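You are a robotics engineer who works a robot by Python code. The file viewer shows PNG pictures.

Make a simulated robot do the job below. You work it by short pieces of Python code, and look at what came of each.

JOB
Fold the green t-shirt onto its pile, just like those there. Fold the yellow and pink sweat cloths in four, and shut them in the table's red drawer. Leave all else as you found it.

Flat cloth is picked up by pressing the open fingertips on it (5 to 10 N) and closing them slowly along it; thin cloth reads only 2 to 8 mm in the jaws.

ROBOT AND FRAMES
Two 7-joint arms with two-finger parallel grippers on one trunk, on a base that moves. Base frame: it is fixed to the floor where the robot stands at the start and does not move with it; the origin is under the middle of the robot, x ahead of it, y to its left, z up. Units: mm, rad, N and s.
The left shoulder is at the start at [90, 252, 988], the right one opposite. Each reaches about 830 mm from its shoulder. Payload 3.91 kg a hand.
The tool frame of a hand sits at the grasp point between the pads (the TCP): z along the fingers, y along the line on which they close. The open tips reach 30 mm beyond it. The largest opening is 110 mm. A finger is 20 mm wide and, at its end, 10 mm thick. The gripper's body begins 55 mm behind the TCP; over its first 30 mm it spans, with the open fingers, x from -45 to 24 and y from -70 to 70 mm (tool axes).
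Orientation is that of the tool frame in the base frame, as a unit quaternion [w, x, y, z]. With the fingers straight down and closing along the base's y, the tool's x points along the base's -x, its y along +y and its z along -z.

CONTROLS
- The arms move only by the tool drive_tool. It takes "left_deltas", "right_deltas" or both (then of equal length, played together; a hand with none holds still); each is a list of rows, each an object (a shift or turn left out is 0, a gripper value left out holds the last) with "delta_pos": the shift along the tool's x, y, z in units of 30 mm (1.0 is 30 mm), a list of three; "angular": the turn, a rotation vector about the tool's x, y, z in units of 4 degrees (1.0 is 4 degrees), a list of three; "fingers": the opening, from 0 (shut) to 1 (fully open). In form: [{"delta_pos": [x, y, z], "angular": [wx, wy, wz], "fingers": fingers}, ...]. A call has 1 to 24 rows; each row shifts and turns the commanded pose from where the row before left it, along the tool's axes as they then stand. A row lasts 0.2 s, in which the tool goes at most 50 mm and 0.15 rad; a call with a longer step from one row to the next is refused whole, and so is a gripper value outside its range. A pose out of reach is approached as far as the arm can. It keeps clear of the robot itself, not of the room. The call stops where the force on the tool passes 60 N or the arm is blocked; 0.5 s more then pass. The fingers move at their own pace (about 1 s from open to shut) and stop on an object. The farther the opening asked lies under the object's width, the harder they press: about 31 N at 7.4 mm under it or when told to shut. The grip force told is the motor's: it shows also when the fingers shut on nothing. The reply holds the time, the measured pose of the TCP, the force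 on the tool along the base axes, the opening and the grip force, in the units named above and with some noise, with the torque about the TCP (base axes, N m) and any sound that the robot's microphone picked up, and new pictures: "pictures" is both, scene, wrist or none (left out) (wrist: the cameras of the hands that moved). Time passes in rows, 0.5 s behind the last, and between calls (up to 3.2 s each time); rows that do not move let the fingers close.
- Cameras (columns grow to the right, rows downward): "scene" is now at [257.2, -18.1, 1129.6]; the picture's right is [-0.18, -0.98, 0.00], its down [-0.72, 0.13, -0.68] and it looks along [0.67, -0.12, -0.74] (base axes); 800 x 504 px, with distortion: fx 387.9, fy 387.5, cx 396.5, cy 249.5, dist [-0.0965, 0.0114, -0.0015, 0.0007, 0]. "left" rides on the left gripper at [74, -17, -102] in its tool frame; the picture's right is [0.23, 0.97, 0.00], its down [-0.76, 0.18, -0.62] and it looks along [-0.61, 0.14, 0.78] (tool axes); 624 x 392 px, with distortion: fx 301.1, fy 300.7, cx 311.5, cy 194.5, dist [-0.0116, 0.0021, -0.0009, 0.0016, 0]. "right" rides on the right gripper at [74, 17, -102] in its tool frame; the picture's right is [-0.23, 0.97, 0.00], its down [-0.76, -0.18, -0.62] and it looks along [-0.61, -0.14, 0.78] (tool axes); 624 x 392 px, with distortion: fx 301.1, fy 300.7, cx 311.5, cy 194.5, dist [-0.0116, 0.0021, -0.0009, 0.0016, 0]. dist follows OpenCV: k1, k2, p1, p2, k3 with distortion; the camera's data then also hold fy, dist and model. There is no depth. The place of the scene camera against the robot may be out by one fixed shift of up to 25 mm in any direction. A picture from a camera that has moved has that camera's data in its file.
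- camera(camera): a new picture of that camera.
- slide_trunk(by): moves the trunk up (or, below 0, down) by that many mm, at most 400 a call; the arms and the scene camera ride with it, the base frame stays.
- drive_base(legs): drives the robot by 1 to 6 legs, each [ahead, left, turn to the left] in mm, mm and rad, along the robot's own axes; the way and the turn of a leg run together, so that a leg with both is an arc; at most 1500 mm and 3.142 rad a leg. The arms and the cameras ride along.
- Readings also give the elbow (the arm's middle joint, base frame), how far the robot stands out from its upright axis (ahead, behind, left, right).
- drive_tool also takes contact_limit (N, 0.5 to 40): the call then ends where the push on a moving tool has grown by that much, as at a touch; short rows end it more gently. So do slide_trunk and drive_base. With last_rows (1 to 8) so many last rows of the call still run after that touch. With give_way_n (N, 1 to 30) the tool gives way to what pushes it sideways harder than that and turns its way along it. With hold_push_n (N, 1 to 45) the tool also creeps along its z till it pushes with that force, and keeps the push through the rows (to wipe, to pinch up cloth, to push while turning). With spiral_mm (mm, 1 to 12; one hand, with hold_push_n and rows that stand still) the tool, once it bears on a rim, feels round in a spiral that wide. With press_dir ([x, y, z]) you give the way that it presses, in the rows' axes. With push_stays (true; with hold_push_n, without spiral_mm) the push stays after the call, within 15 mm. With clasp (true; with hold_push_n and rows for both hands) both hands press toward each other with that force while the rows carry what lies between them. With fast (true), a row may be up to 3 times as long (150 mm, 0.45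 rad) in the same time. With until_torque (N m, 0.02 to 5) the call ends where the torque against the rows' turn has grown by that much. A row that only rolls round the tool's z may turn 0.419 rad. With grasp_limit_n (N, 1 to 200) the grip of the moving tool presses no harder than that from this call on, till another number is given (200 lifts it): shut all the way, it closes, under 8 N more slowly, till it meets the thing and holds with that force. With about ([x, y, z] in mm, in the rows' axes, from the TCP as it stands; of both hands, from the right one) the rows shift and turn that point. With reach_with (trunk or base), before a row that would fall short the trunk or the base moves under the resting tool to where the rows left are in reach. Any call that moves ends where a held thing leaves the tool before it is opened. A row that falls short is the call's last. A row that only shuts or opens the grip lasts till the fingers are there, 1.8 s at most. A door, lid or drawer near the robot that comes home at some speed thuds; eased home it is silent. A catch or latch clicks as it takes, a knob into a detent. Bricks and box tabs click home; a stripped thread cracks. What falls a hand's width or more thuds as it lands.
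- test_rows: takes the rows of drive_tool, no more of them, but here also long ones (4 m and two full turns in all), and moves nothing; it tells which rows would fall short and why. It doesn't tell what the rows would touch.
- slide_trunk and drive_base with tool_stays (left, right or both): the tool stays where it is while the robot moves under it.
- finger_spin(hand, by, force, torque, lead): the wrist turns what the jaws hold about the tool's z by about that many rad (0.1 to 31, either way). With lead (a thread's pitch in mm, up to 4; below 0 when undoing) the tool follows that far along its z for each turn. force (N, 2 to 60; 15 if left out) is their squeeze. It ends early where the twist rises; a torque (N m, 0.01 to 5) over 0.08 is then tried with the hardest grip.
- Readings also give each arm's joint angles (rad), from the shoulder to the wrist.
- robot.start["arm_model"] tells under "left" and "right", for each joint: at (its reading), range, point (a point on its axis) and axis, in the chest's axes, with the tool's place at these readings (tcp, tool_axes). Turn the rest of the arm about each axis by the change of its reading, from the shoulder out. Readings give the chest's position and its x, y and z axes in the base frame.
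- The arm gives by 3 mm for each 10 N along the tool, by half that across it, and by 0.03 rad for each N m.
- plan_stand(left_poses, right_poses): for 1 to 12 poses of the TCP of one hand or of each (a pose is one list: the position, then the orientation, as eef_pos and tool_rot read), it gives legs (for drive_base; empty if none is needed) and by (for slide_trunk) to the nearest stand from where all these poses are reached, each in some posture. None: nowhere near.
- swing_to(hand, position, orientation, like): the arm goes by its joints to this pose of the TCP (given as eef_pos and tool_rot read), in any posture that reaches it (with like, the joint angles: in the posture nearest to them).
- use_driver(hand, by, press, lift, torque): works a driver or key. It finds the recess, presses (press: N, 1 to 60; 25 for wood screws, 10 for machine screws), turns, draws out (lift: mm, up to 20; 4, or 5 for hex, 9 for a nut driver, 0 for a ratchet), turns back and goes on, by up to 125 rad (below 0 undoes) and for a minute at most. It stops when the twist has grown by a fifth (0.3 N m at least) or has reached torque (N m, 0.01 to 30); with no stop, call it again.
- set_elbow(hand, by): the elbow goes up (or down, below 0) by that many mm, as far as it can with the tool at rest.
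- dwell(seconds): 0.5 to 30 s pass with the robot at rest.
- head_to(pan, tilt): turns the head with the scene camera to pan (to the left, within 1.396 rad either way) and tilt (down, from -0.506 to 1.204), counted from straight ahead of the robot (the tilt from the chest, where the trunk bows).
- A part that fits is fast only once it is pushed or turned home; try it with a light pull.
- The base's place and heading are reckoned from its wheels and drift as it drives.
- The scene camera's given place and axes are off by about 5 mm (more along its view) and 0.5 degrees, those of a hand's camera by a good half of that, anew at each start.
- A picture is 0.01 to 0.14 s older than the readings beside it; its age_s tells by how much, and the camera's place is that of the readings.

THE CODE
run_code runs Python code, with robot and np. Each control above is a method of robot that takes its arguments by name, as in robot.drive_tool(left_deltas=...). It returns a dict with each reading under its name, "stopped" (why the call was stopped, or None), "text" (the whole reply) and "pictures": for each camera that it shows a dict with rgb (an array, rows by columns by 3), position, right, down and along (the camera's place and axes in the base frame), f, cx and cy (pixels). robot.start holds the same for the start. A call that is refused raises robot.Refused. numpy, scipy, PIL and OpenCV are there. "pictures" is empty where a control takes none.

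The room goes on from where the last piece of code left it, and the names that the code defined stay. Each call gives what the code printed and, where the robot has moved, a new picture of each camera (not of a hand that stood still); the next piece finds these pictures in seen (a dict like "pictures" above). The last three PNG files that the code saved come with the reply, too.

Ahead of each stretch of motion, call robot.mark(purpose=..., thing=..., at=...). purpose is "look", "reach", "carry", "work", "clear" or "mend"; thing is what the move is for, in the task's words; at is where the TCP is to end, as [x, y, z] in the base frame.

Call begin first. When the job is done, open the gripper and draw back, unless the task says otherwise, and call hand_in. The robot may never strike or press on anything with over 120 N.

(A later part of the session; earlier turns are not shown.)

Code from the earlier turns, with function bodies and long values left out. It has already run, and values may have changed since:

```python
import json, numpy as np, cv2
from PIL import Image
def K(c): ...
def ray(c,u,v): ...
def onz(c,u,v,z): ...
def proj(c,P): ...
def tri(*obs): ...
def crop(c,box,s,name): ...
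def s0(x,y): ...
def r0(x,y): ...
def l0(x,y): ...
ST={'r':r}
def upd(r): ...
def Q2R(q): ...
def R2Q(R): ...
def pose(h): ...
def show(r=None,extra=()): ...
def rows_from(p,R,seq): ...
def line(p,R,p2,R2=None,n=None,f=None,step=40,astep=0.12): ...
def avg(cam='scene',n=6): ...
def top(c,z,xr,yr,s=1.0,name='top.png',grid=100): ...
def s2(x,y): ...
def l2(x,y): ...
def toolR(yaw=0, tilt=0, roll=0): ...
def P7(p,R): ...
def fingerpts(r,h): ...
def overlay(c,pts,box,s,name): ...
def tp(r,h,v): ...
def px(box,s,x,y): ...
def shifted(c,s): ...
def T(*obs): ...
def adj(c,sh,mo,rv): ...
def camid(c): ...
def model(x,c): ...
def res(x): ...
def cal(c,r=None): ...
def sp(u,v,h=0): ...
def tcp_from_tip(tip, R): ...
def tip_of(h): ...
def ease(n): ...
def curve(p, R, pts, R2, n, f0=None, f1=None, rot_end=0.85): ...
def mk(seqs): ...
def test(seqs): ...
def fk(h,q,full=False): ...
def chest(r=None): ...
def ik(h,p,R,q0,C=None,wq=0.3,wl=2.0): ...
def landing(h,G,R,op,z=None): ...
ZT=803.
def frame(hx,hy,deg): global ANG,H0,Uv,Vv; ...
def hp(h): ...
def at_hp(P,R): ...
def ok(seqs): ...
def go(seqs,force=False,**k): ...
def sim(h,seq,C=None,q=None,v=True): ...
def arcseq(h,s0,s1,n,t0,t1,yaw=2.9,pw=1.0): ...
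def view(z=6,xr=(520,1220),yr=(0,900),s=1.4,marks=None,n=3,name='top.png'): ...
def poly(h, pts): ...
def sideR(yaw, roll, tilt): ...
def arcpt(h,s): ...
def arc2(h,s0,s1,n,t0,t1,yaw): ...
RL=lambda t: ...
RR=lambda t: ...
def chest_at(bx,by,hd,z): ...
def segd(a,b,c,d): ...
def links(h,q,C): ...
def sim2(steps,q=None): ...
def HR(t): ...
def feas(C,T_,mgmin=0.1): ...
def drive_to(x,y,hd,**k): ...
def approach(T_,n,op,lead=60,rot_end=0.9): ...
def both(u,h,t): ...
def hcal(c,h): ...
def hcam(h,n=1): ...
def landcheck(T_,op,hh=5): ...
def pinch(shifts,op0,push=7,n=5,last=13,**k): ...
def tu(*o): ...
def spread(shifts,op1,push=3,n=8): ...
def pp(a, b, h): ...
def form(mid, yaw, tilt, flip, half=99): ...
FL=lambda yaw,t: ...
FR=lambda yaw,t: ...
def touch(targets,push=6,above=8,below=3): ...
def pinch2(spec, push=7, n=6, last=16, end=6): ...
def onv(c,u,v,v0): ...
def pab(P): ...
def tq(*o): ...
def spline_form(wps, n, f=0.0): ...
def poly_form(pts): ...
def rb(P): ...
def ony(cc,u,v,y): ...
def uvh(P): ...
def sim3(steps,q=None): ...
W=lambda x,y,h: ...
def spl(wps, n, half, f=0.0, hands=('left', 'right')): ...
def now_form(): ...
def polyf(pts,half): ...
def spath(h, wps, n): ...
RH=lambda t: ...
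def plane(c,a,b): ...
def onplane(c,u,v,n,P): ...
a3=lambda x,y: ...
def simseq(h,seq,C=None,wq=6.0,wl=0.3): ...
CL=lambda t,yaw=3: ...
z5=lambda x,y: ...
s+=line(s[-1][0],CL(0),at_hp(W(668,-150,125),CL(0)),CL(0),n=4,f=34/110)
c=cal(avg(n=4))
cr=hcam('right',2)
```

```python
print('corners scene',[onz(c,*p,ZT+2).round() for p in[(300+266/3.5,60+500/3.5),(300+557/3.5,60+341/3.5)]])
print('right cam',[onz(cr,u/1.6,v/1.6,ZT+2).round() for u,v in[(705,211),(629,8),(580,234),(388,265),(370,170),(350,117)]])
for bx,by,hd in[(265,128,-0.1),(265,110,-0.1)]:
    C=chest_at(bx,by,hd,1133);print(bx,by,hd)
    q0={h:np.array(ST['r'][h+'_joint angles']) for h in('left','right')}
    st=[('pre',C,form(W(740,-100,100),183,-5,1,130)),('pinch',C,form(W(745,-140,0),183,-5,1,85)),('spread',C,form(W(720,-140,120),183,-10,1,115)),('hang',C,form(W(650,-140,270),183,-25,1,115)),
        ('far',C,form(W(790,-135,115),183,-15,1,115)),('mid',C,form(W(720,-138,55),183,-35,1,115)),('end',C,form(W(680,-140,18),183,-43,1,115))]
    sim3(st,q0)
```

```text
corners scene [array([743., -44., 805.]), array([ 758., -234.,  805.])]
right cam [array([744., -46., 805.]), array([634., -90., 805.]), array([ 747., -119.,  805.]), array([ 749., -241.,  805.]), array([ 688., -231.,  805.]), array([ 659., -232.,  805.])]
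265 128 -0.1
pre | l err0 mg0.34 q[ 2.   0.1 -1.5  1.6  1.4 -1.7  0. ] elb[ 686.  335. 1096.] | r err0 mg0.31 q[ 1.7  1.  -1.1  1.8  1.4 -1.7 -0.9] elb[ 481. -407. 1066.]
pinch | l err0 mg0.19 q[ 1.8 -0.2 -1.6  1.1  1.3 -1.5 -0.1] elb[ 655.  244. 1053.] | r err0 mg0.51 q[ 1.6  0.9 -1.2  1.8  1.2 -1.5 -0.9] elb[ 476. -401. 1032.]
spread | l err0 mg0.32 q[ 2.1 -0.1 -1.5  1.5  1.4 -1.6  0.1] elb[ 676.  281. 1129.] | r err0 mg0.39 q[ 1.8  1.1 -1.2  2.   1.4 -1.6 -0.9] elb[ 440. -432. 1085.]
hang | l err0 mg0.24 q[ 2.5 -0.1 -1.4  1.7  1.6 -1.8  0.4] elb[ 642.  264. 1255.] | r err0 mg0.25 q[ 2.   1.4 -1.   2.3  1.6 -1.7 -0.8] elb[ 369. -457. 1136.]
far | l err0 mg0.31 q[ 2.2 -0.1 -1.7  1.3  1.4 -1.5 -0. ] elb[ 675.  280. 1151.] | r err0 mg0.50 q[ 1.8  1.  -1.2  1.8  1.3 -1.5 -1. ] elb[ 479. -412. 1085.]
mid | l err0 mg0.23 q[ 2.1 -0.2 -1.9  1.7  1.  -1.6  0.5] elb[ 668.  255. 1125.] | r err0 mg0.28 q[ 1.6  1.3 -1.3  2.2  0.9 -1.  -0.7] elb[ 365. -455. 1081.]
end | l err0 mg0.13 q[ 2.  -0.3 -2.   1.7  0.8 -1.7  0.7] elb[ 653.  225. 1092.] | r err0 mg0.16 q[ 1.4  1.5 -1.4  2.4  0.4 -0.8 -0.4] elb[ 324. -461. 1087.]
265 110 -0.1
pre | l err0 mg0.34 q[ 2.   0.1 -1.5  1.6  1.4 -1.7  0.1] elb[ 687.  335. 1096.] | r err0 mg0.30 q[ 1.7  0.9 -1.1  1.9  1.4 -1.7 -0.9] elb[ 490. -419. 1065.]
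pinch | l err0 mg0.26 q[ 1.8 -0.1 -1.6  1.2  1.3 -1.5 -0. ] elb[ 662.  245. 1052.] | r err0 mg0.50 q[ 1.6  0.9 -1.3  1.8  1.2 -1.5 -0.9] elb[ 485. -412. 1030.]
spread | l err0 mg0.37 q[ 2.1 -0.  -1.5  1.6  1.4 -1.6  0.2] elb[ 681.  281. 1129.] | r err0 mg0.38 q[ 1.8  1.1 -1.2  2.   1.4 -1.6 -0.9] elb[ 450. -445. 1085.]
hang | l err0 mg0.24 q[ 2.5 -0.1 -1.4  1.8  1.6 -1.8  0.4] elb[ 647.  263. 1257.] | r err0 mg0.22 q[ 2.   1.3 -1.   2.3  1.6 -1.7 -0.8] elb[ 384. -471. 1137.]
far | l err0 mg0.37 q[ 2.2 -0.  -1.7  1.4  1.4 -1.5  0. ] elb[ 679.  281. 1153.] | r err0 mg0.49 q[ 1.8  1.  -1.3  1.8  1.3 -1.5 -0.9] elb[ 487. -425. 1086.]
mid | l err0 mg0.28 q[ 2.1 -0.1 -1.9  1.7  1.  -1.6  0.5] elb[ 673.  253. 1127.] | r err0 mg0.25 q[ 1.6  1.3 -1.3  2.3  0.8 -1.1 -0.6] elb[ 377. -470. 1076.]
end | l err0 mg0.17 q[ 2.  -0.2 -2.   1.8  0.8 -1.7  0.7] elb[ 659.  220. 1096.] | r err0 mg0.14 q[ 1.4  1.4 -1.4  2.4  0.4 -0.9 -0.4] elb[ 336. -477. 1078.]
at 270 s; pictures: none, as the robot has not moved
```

```python
robot.mark(purpose='mend',thing='yellow sweat cloth',at=[755,-330,958])
r=drive_to(265,118,-0.115)
r=upd(robot.head_to(pan=-0.28,tilt=0.85))
show()
c=cal(avg(n=4))
top(c,ZT+3,(560,1060),(-400,200),1.8,'top.png',50)
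cr=hcam('right',2); crop(cr,(0,0,624,392),1.6,'r.png')
```

```text
t 273.6 stopped: None
left [710.8, 301.7, 934.6] [0.05, 0.71, 0.7, 0.051] F [-0.1, -0.2, 0.2] open 38.4 grip 0.1 elb [596.1, 594.9, 1086.8] q [1.854, 0.937, -1.346, 2.227, 1.372, -1.665, -0.22]
right [748.5, -324.9, 957.9] [-0.002, 0.022, 1.0, 0.0] F [-0.1, -0.2, 0.2] open 34.3 grip 0.0 elb [466.1, -416.9, 1067.0] q [1.684, 0.991, -0.969, 1.6, 1.372, -1.861, 0.456]
base [256.3, 125.0, -0.106] chest [309.1, 120.3, 1134.2] [0.8794, -0.0941, -0.4667] trunk [-389.0, 125.0] out [580.0, 300.0, 570.0, 590.0]
at 274 s; pictures: scene, right, left, top.png, r.png
```

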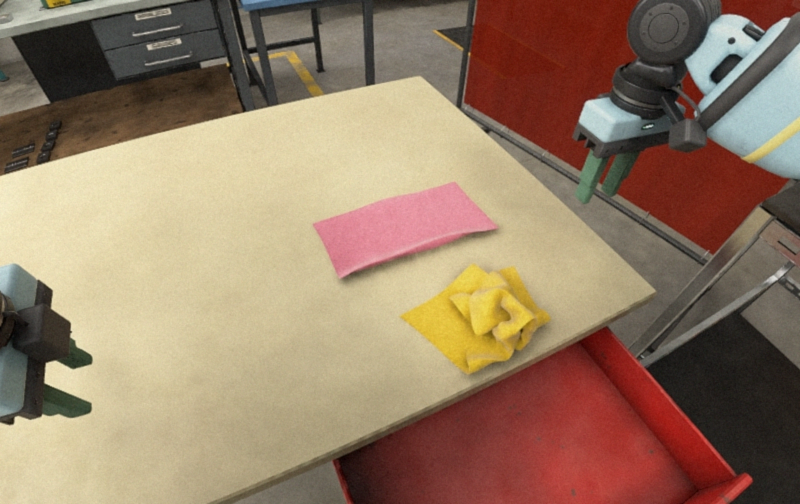

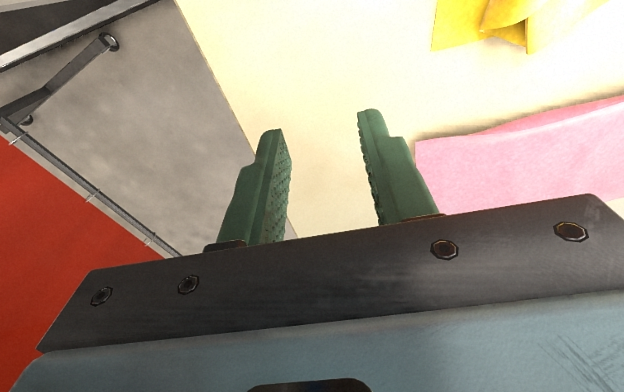

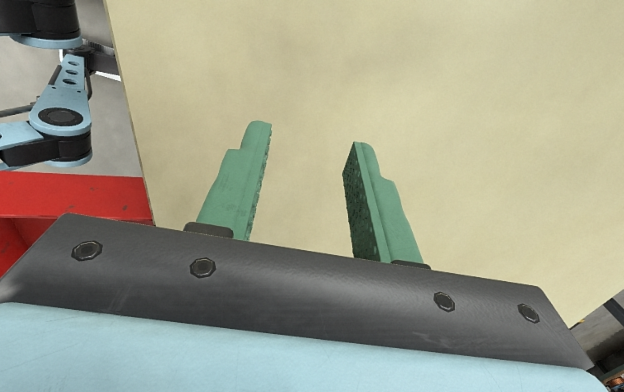

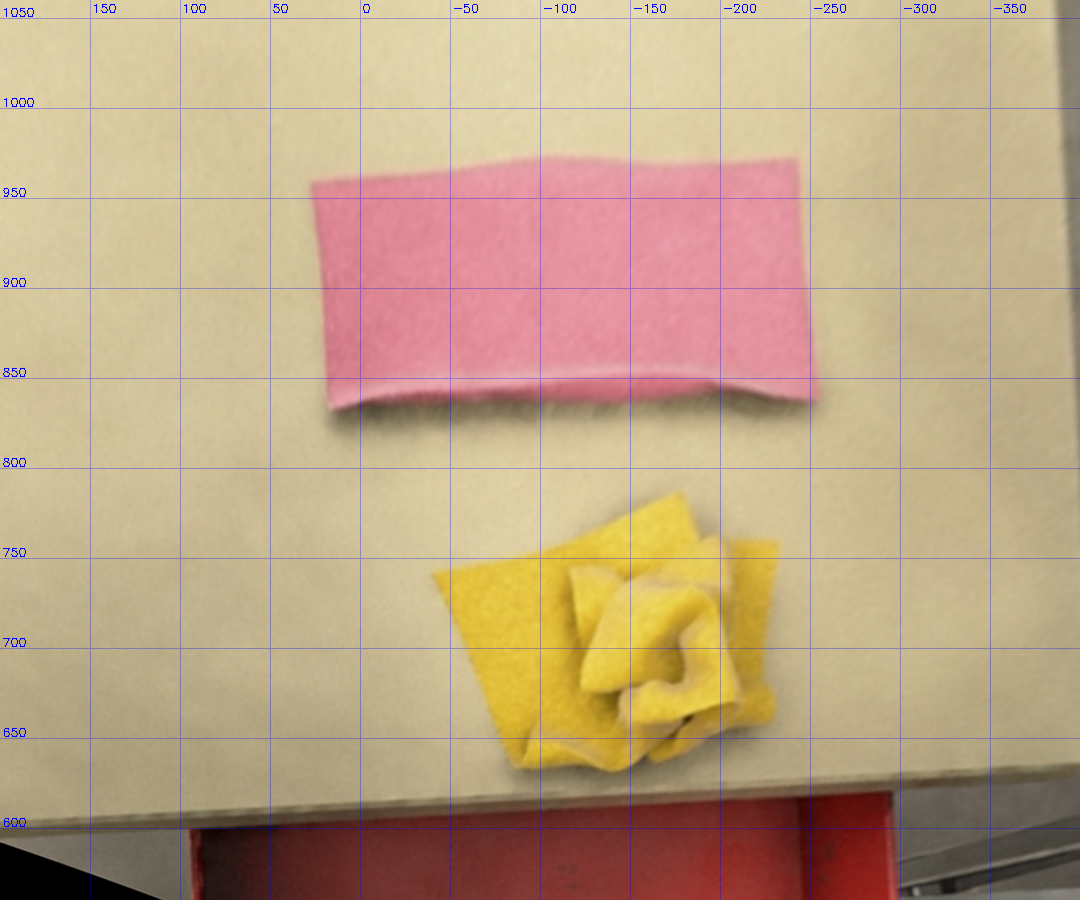

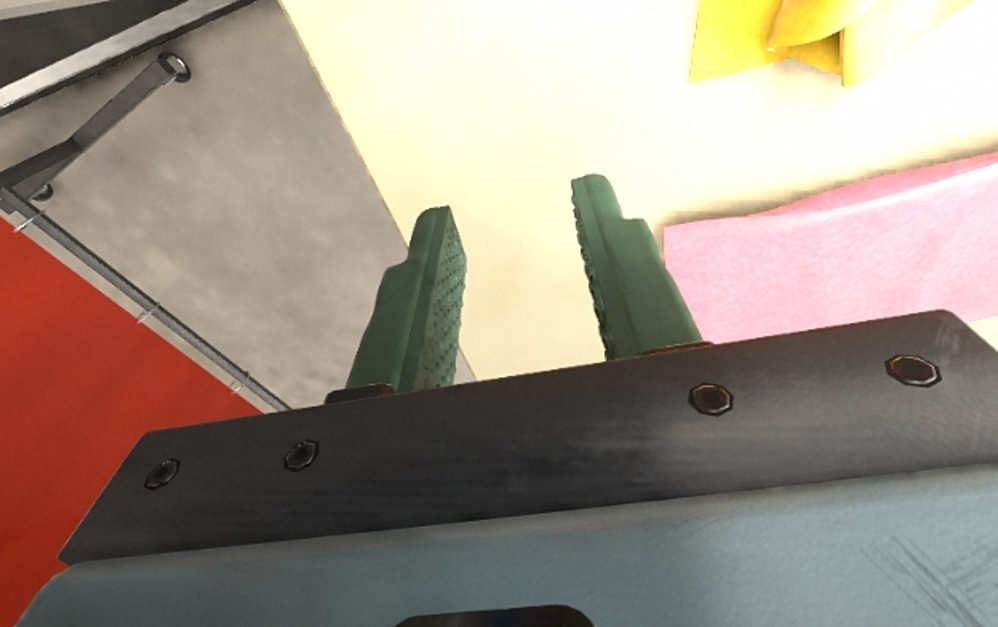

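```python
print([onz(cr,u/1.6,v/1.6,ZT+2).round() for u,v in[(690,81),(698,0),(775,63),(768,50),(778,5)]])
def nrm(a): return np.array([np.cos(np.radians(a)),np.sin(np.radians(a)),0.])
aL,aR=11,0
GL=W(742,-42,0)+nrm(aL-90)*21-nrm(aL)*9
GR=W(758,-238,0)+nrm(aR+90)*17-nrm(aR)*9
TP={'left':(GL,form(GL,180+aL,4,1)['left'][1]),'right':(GR,form(GR,180+aR,4,1)['right'][1])}
T_={h:(P+[0,0,48],R) for h,(P,R) in TP.items()}
sq=approach(T_,16,38,lead=70)
print(GL,GR,ok(sq))
simseq('left',sq['left'][3::4]);simseq('right',sq['right'][3::4])
```

```text
[array([ 760., -236.,  805.]), array([ 727., -232.,  805.]), array([ 763., -196.,  805.]), array([ 756., -200.,  805.]), array([ 738., -197.,  805.])]
[737.17234425 -64.33145181 803.        ] [ 749. -221.  803.] True
[717. 227. 937.] 0 0.29 [ 1.9  0.7 -1.4  2.1  1.4 -1.7 -0.1] [ 645.  527. 1082.]
[726. 109. 936.] 0 0.28 [ 1.9  0.3 -1.4  1.8  1.4 -1.7  0.1] [ 682.  412. 1080.]
[735.  -8. 922.] 0 0.32 [ 1.9 -0.  -1.4  1.3  1.4 -1.7  0. ] [ 676.  294. 1080.]
[739. -64. 881.] 0 0.17 [ 1.9 -0.2 -1.4  1.   1.4 -1.6 -0. ] [ 652.  231. 1066.]
[ 749. -297.  955.] 0 0.14 [ 1.7  1.  -1.   1.6  1.4 -1.9  0.1] [ 476. -410. 1065.]
[ 750. -255.  941.] 0 0.15 [ 1.7  0.9 -1.   1.7  1.4 -1.9 -0.3] [ 492. -397. 1058.]
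[ 751. -226.  908.] 0 0.2 [ 1.7  0.8 -1.1  1.7  1.4 -1.8 -0.6] [ 503. -386. 1046.]
[ 751. -221.  881.] 0 0.25 [ 1.6  0.8 -1.1  1.7  1.3 -1.8 -0.9] [ 503. -382. 1037.]
at 274 s; pictures: scene
```

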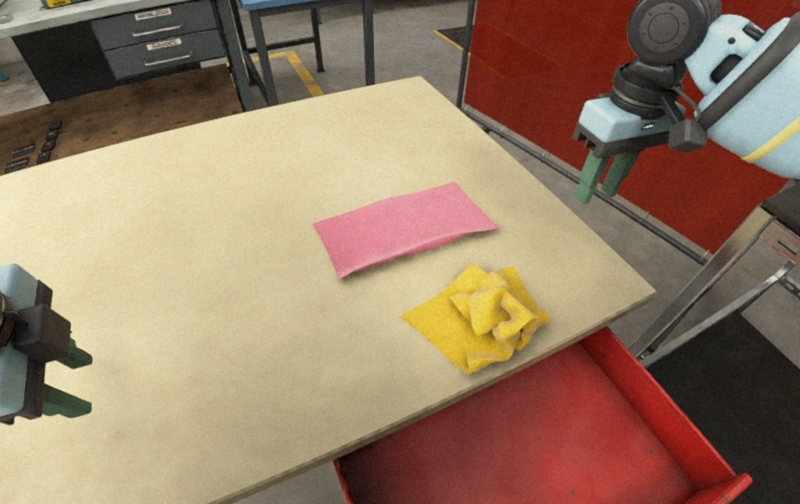

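```python
robot.mark(purpose='mend',thing='yellow sweat cloth',at=at_hp(*TP['right']).round().tolist())
r=go(sq,pictures='none')
show()
landcheck(TP,38,2)
```

```text
t 277.9 stopped: None
left [738.3, -64.0, 881.0] [-0.021, 0.634, 0.772, -0.025] F [-0.1, 0.2, 0.5] open 38.4 grip 0.0 elb [652.1, 231.0, 1065.0] q [1.854, -0.232, -1.442, 1.019, 1.375, -1.618, -0.031]
right [751.5, -220.9, 881.0] [-0.026, -0.706, 0.707, 0.025] F [-0.1, -0.4, 0.4] open 37.3 grip 0.0 elb [504.1, -382.9, 1042.0] q [1.665, 0.834, -1.178, 1.658, 1.363, -1.745, -0.911]
base [256.3, 125.0, -0.106] chest [309.1, 120.3, 1134.2] [0.8794, -0.0941, -0.4667] trunk [-389.0, 125.0] out [590.0, 300.0, 320.0, 560.0]
at 278 s; pictures: scene, right, left, a.png
```

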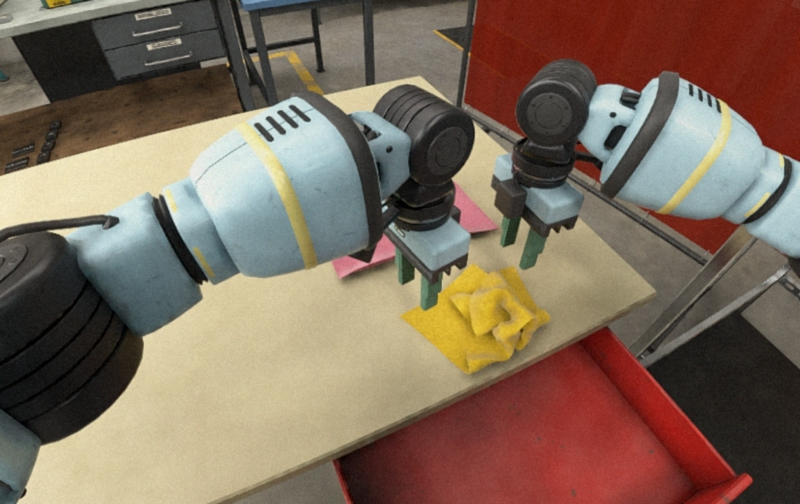

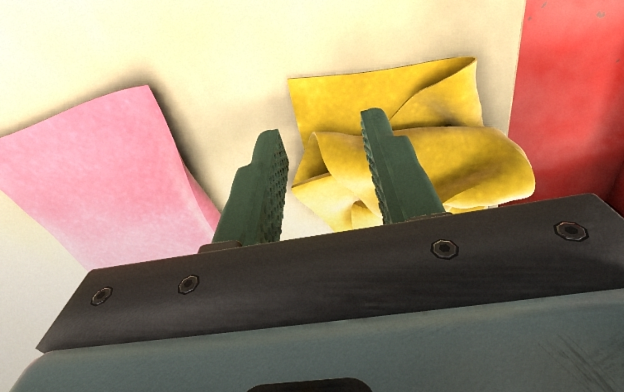

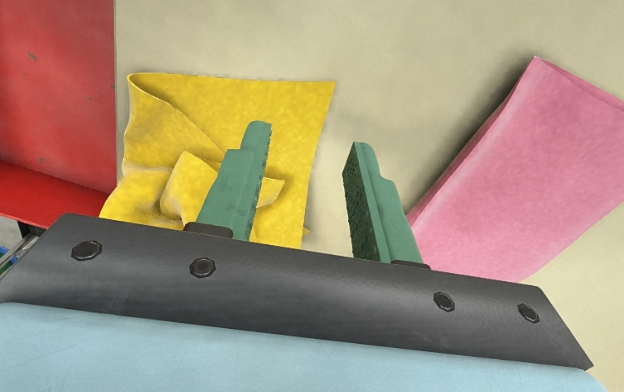

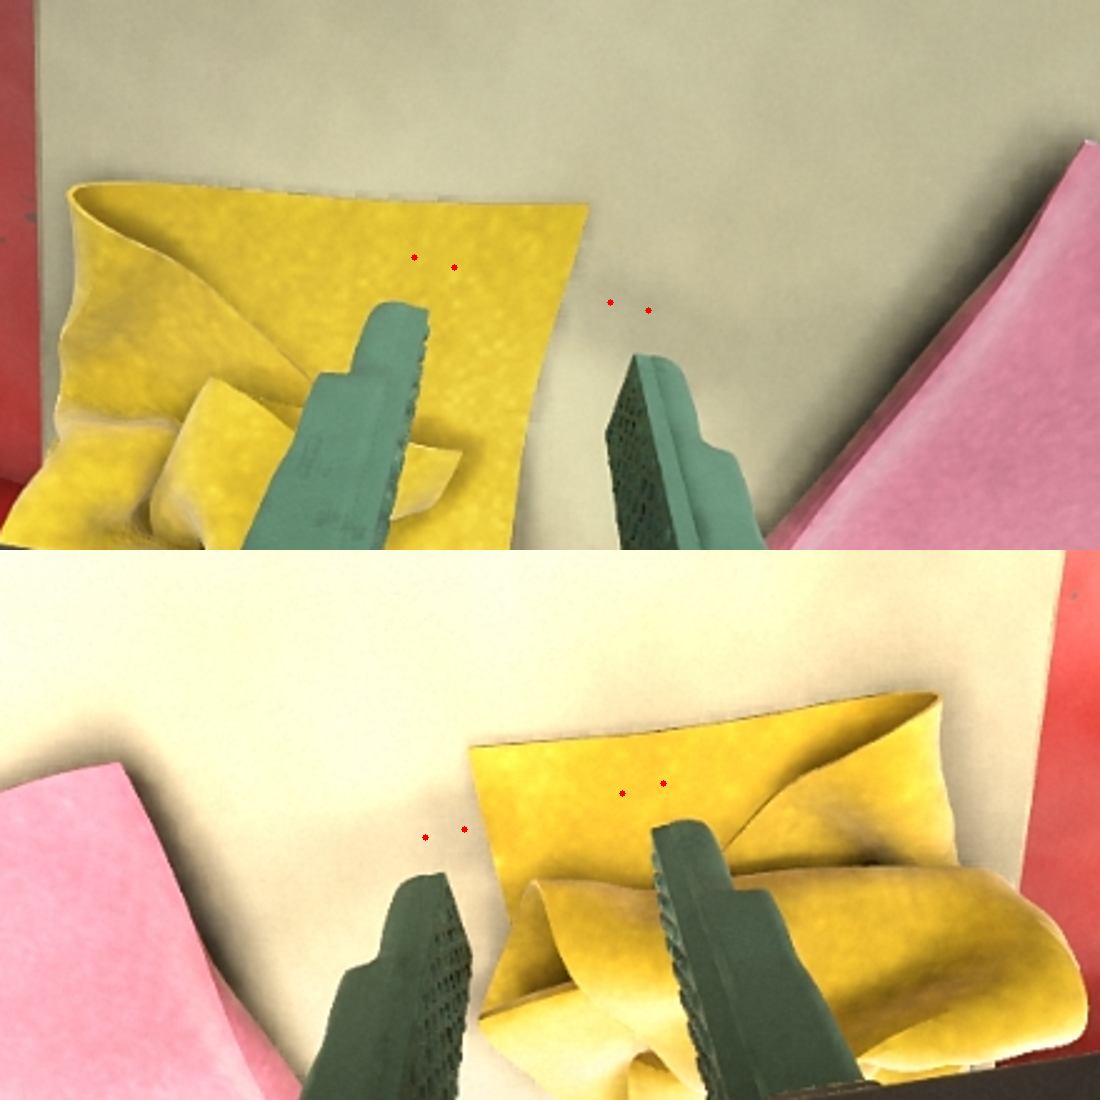

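```python
TP['right']=(GR+[4,-2,0],TP['right'][1]);TP['left']=(GL-nrm(aL)*1,TP['left'][1])
robot.mark(purpose='mend',thing='yellow sweat cloth',at=at_hp(*TP['right']).round().tolist())
r=touch(TP,push=6,above=10,below=3)
r=pinch2({'left':(-nrm(aL),form(GL,180+aL,1,1)['left'][1]),'right':(-nrm(aR),form(GR,180+aR,1,1)['right'][1])},push=6,n=5,last=14,end=6)
show()
ims=[np.array(Image.fromarray(avg(h,2)['rgb']).crop((100,0,540,260)).resize((1100,650),Image.BICUBIC)) for h in('left','right')]
Image.fromarray(np.vstack(ims)).save('a.png')
```

```text
{'left': (array([735.8, -63.6,   0.2]), [0.2, 0.4, 6.1]), 'right': (array([ 752.5, -222.8,    1.6]), [-1.4, -1.1, 5.9])}
t 283.9 stopped: None
left [720.8, -67.1, 832.8] [-0.006, 0.636, 0.772, -0.009] F [1.6, -0.4, 6.3] open 4.4 grip 6.0 elb [645.0, 231.9, 1035.9] q [1.768, -0.232, -1.497, 1.072, 1.281, -1.553, 0.023]
right [738.1, -222.4, 834.0] [0.006, 0.707, -0.707, -0.009] F [1.6, 0.2, 6.5] open 4.0 grip 4.1 elb [483.9, -392.9, 1027.0] q [1.58, 0.885, -1.216, 1.723, 1.292, -1.604, -0.895]
base [256.3, 125.0, -0.106] chest [308.7, 120.8, 1133.7] [0.8792, -0.0942, -0.467] trunk [-388.0, 126.0] out [570.0, 300.0, 320.0, 570.0]
at 284 s; pictures: scene, right, left, a.png
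```

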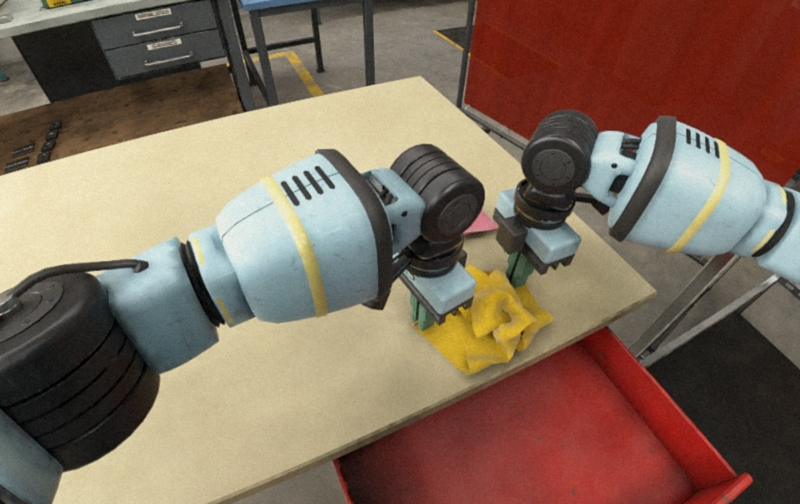

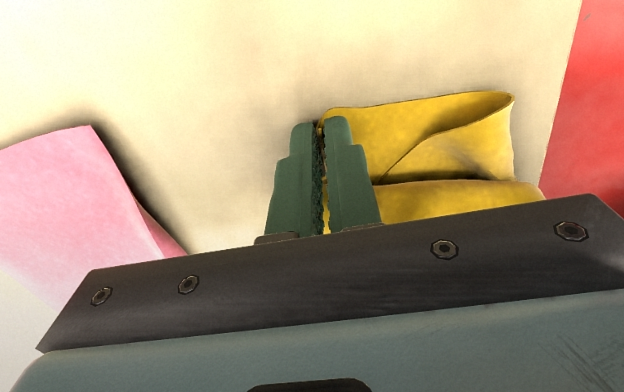

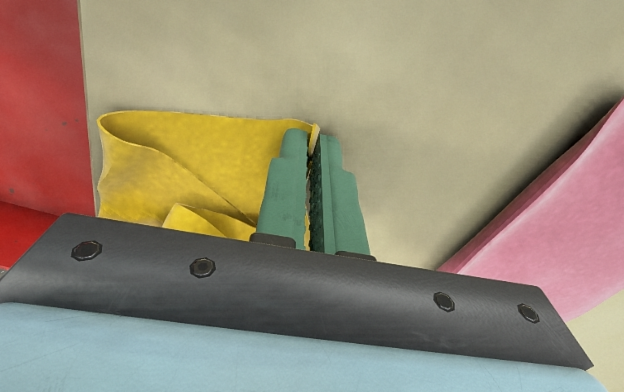

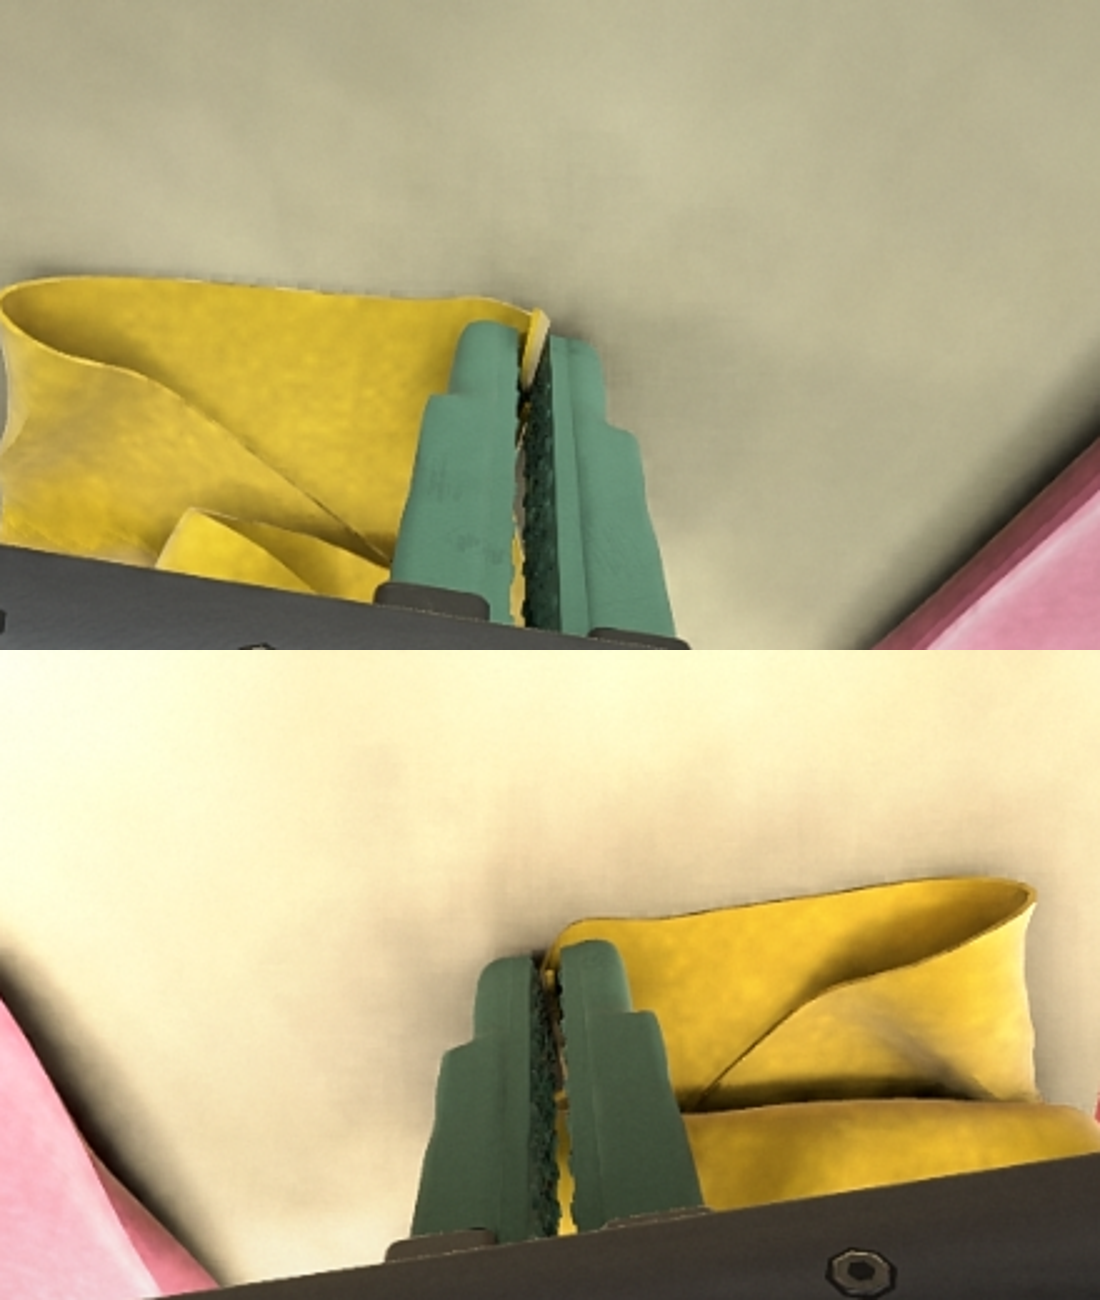

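```python
def fpath(wps,n,f=0.0):
    # two-hand smooth path; wps: (x,y,h,yaw,tilt,half); starts from the hands' true poses
    return {h:spath(h,[(*form(W(x,y,hh),yw,t,1,hf)[h],f) for x,y,hh,yw,t,hf in wps],n) for h in('left','right')}
robot.mark(purpose='mend',thing='yellow sweat cloth',at=[645,-222,1105])
sq=fpath([(730,-140,50,184,-3,96),(718,-128,130,183,-10,112),(690,-115,210,183,-18,116),(655,-105,275,183,-24,117)],16)
r=go(sq,pictures='none')
show();print(now_form())
c=cal(avg(n=4))
```

```text
t 287.6 stopped: None
left [636.7, 11.5, 1103.6] [0.141, 0.673, 0.711, 0.147] F [-0.2, -0.4, -0.1] open 2.2 grip 30.9 elb [645.9, 304.0, 1273.0] q [2.508, -0.009, -1.482, 1.806, 1.653, -1.707, 0.398]
right [649.2, -223.3, 1103.5] [-0.148, 0.71, -0.674, 0.14] F [-1.1, 0.7, -1.7] open 1.7 grip 31.0 elb [416.1, -446.0, 1126.8] q [1.941, 1.182, -0.873, 2.262, 1.592, -1.801, -0.698]
base [256.3, 125.0, -0.106] chest [308.9, 120.2, 1134.6] [0.8797, -0.0941, -0.4662] trunk [-388.0, 126.0] out [460.0, 300.0, 310.0, 630.0]
(np.float64(654.9010955823569), np.float64(-105.28962407912896), np.float64(273.04004411881306), np.float64(183.04795610976785), np.float64(117.53336375294008))
at 288 s; pictures: scene, right, left
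```

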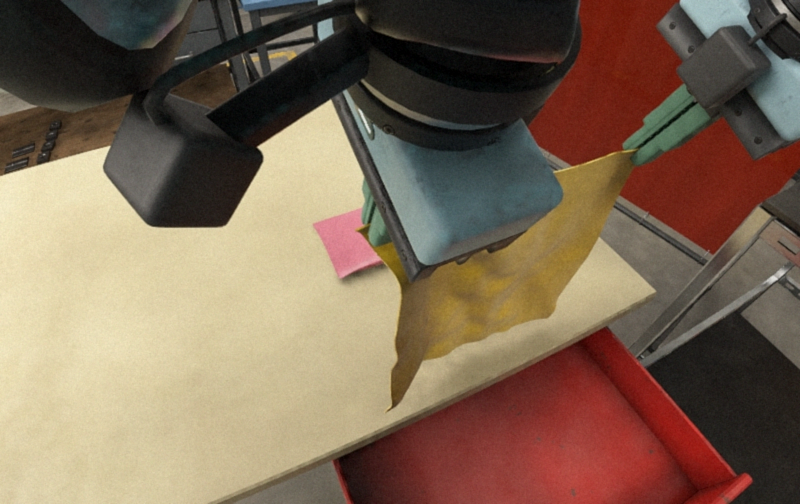

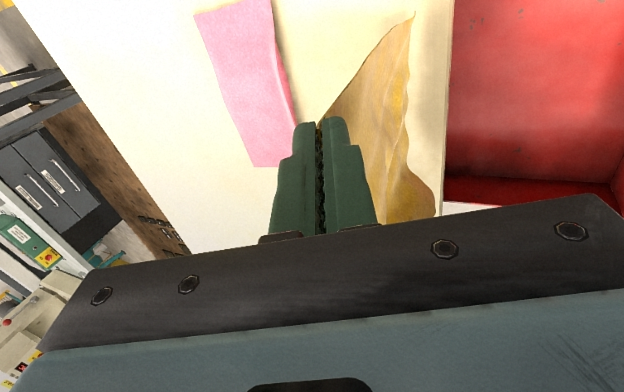

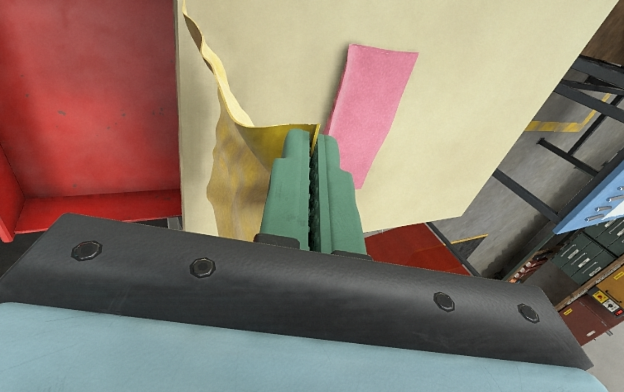

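```python
cl=hcam('left',2);cr=hcam('right',2)
crop(c,(340,120,660,430),3,'s.png');crop(cl,(120,0,420,260),3,'l.png');crop(cr,(260,0,560,260),3,'r.png')
print(tri((c,388,410),(cl,186,2)),tri((c,549,318),(cr,415,12)))
print(hp('left'),hp('right'))
```

```text
(array([616.6,  24.2, 842.8]), [0.7, 0.7]) (array([ 660. , -223.1,  813.4]), [1.1, 1.1])
[ 648.6516371    12.07747465 1076.08954937] [ 661.15055407 -222.65672281 1075.99053886]
at 290 s; pictures: s.png, l.png, r.png
```

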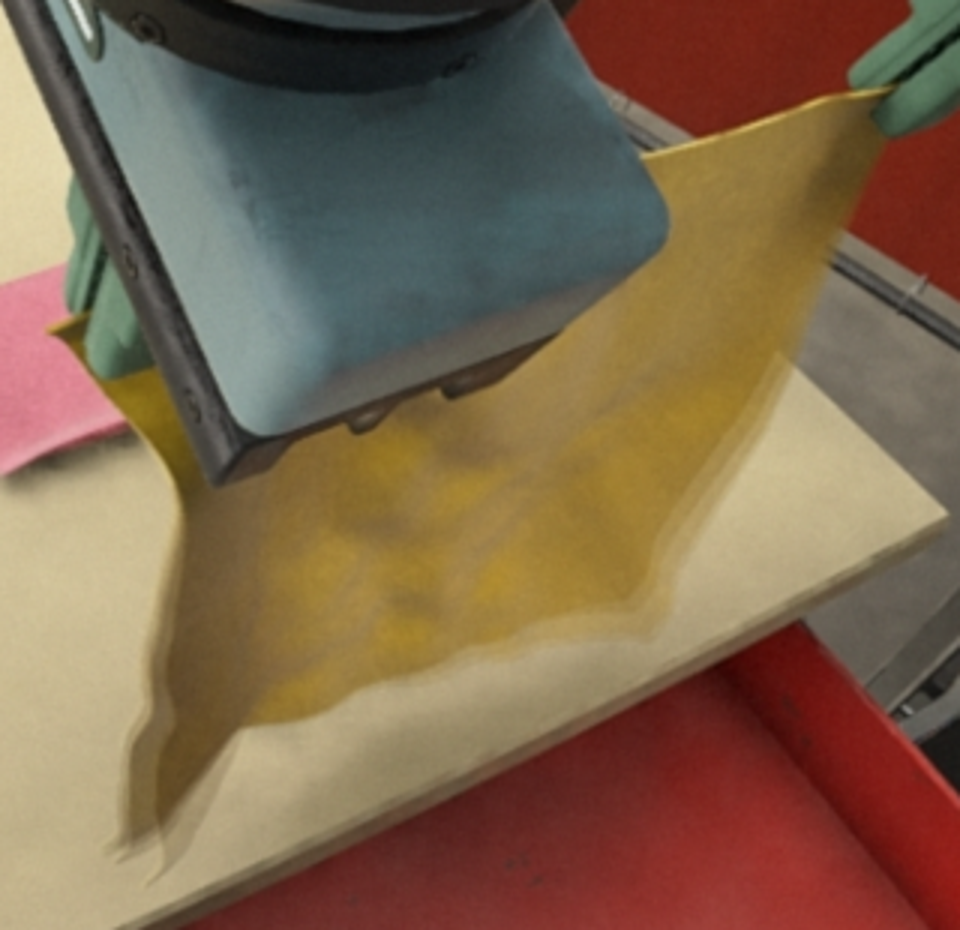

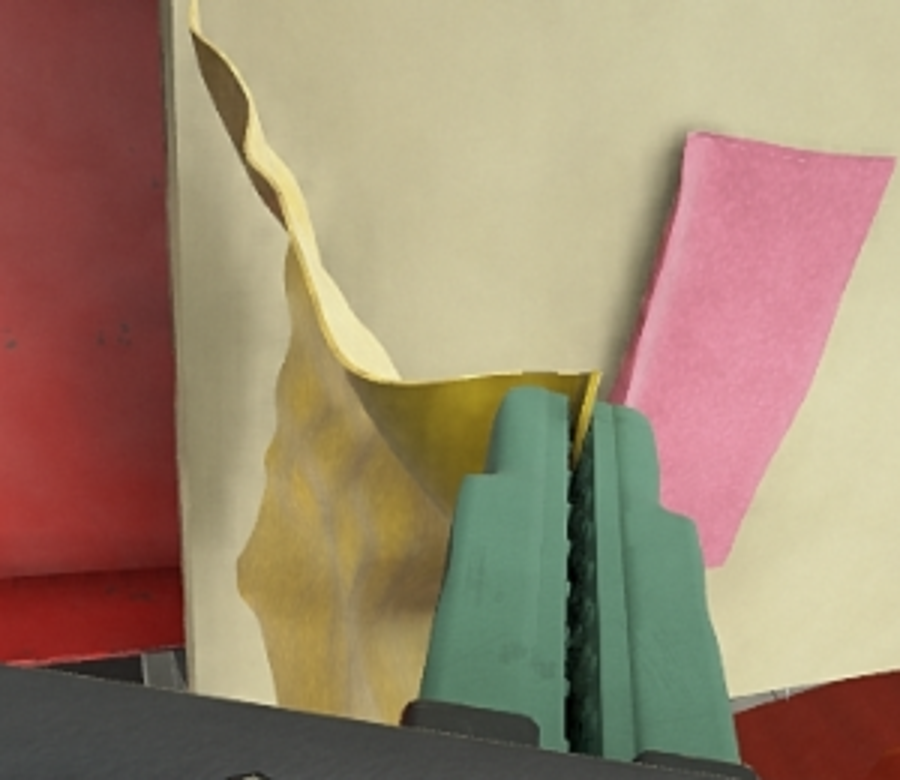

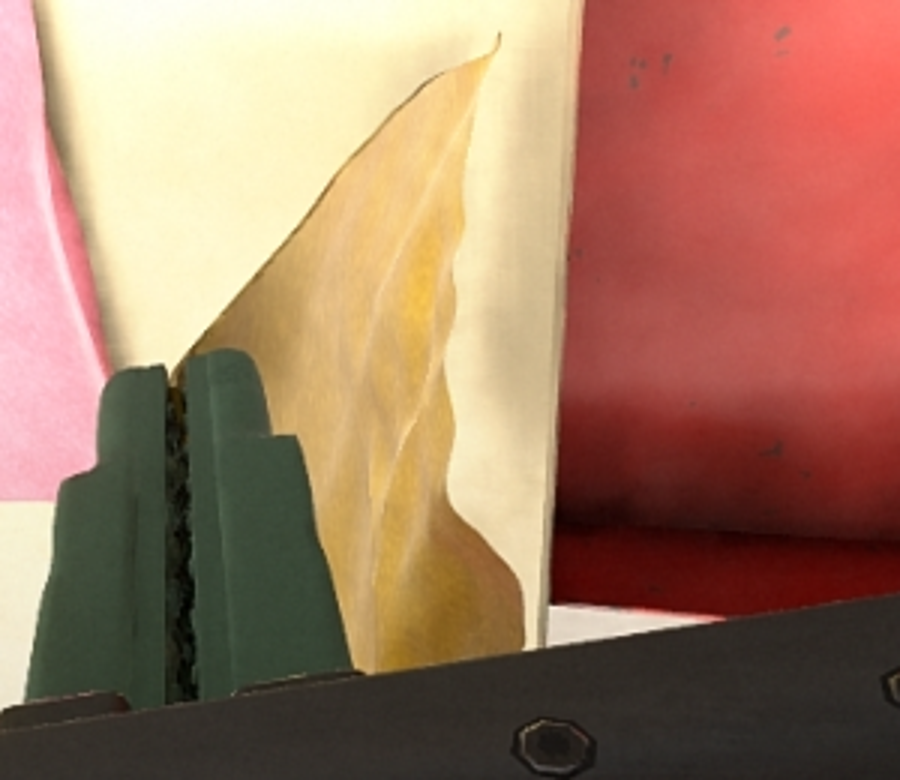

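```python
robot.mark(purpose='work',thing='yellow sweat cloth',at=[800,-222,960])
sq={}
for h,dz in(('left',-10),('right',0)):
    sq[h]=spath(h,[(*form(W(x,y,hh+dz),yw,t,1,116.5)[h],0) for x,y,hh,yw,t in[(690,-104,252,183,-22),(748,-101,198,183,-19),(806,-98,132,183,-16)]],12)
r=go(sq,pictures='none')
show();print(now_form())
c=cal(avg(n=3));cl=hcam('left',1);cr=hcam('right',1)
crop(c,(320,140,640,420),3,'s.png')
```

```text
t 293.0 stopped: None
left [793.1, 18.5, 954.3] [0.098, 0.681, 0.718, 0.106] F [-0.4, 0.0, 0.0] open 2.2 grip 31.1 elb [681.0, 317.1, 1165.0] q [2.187, 0.038, -1.705, 1.428, 1.428, -1.459, -0.009]
right [804.9, -214.5, 963.8] [-0.102, 0.719, -0.681, 0.099] F [-0.7, 0.0, -1.3] open 1.7 grip 31.1 elb [507.1, -388.0, 1066.8] q [1.751, 0.848, -1.087, 1.737, 1.232, -1.62, -0.944]
base [256.3, 125.0, -0.106] chest [309.1, 120.2, 1134.7] [0.8797, -0.0941, -0.4662] trunk [-388.0, 126.0] out [620.0, 300.0, 310.0, 560.0]
(np.float64(807.4913478448823), np.float64(-97.54152958804863), np.float64(127.28071047911737), np.float64(182.86693115909387), np.float64(116.74978439478771))
at 294 s; pictures: scene, right, left, s.png
```

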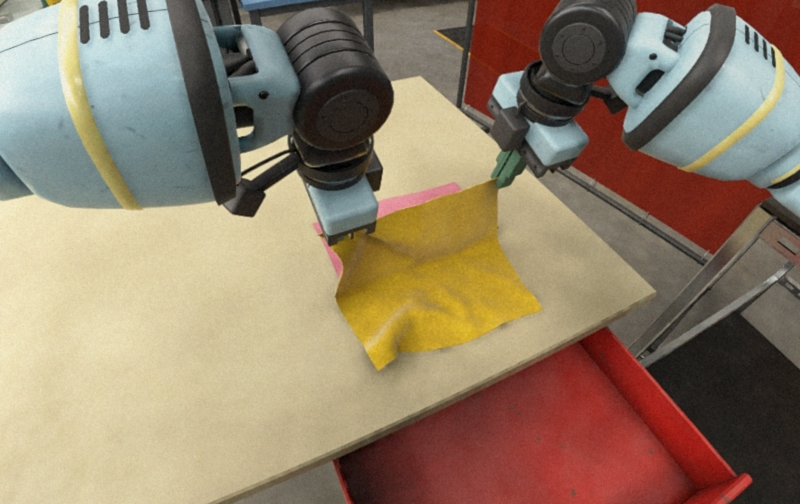

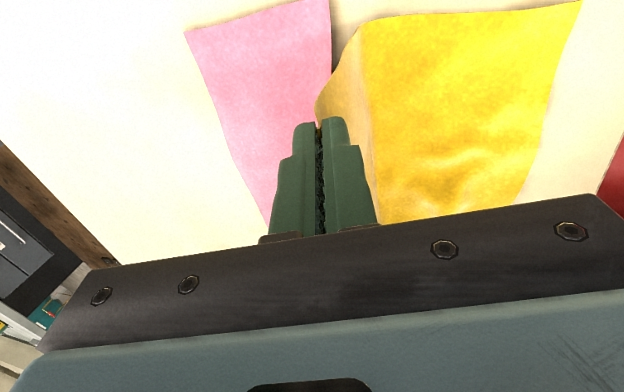

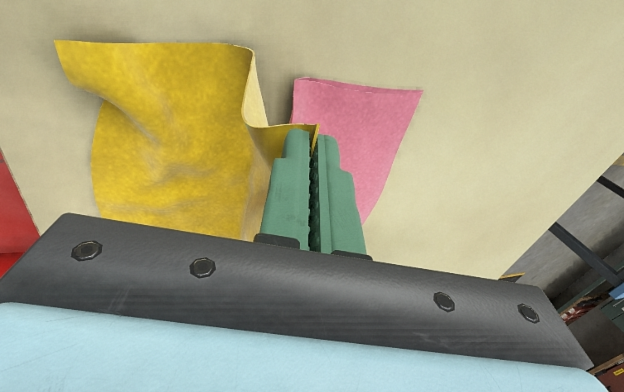

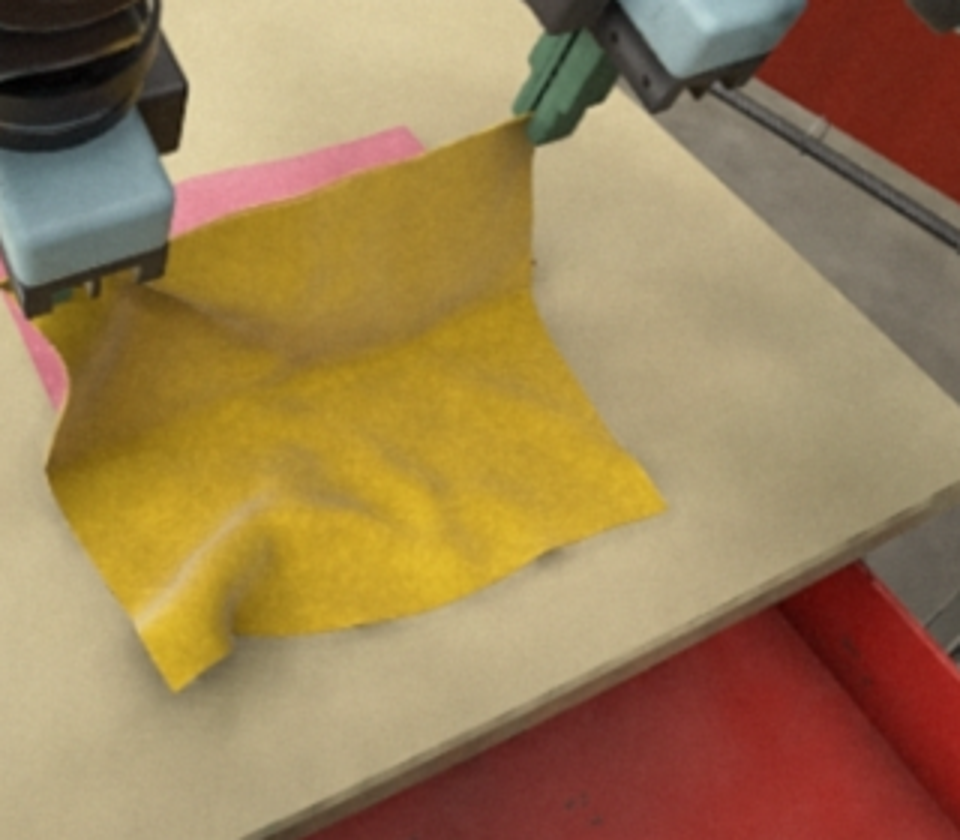

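```python
print(tri((c,379,370),(cl,55,40)),tri((c,542,310),(cr,581,0)))
print('left bend',tri((c,336,296),(cl,252,50)),'right bend',onz(c,497,237,ZT+5).round(),onz(cr,362,24,ZT+5).round())
print('ridge',tri((c,366,350),(cl,118,43)))
print([onz(c,u,v,ZT+2).round() for u,v in[(398,352),(440,348),(470,340),(500,326),(542,310)]])
top(c,ZT+3,(560,1060),(-400,200),1.8,'top.png',50)
crop(cl,(20,0,380,240),3,'l.png');print(hp('left'),hp('right'))
```

```text
(array([671.8,  14.5, 821.5]), [0.5, 0.5]) (array([ 677.8, -232. ,  800.1]), [1.6, 1.6])
left bend (array([785. ,  34.2, 832. ]), [1.6, 1.6]) right bend [ 819. -240.  808.] [ 813. -237.  808.]
ridge (array([703.8,  19.4, 818.5]), [0.1, 0.1])
[array([693., -19., 805.]), array([678., -71., 805.]), array([ 674., -112.,  805.]), array([ 677., -159.,  805.]), array([ 677., -228.,  805.])]
[801.65193101  19.06212973 925.55024372] [ 813.33076468 -214.14518891  935.01117724]
at 294 s; pictures: top.png, l.png
```

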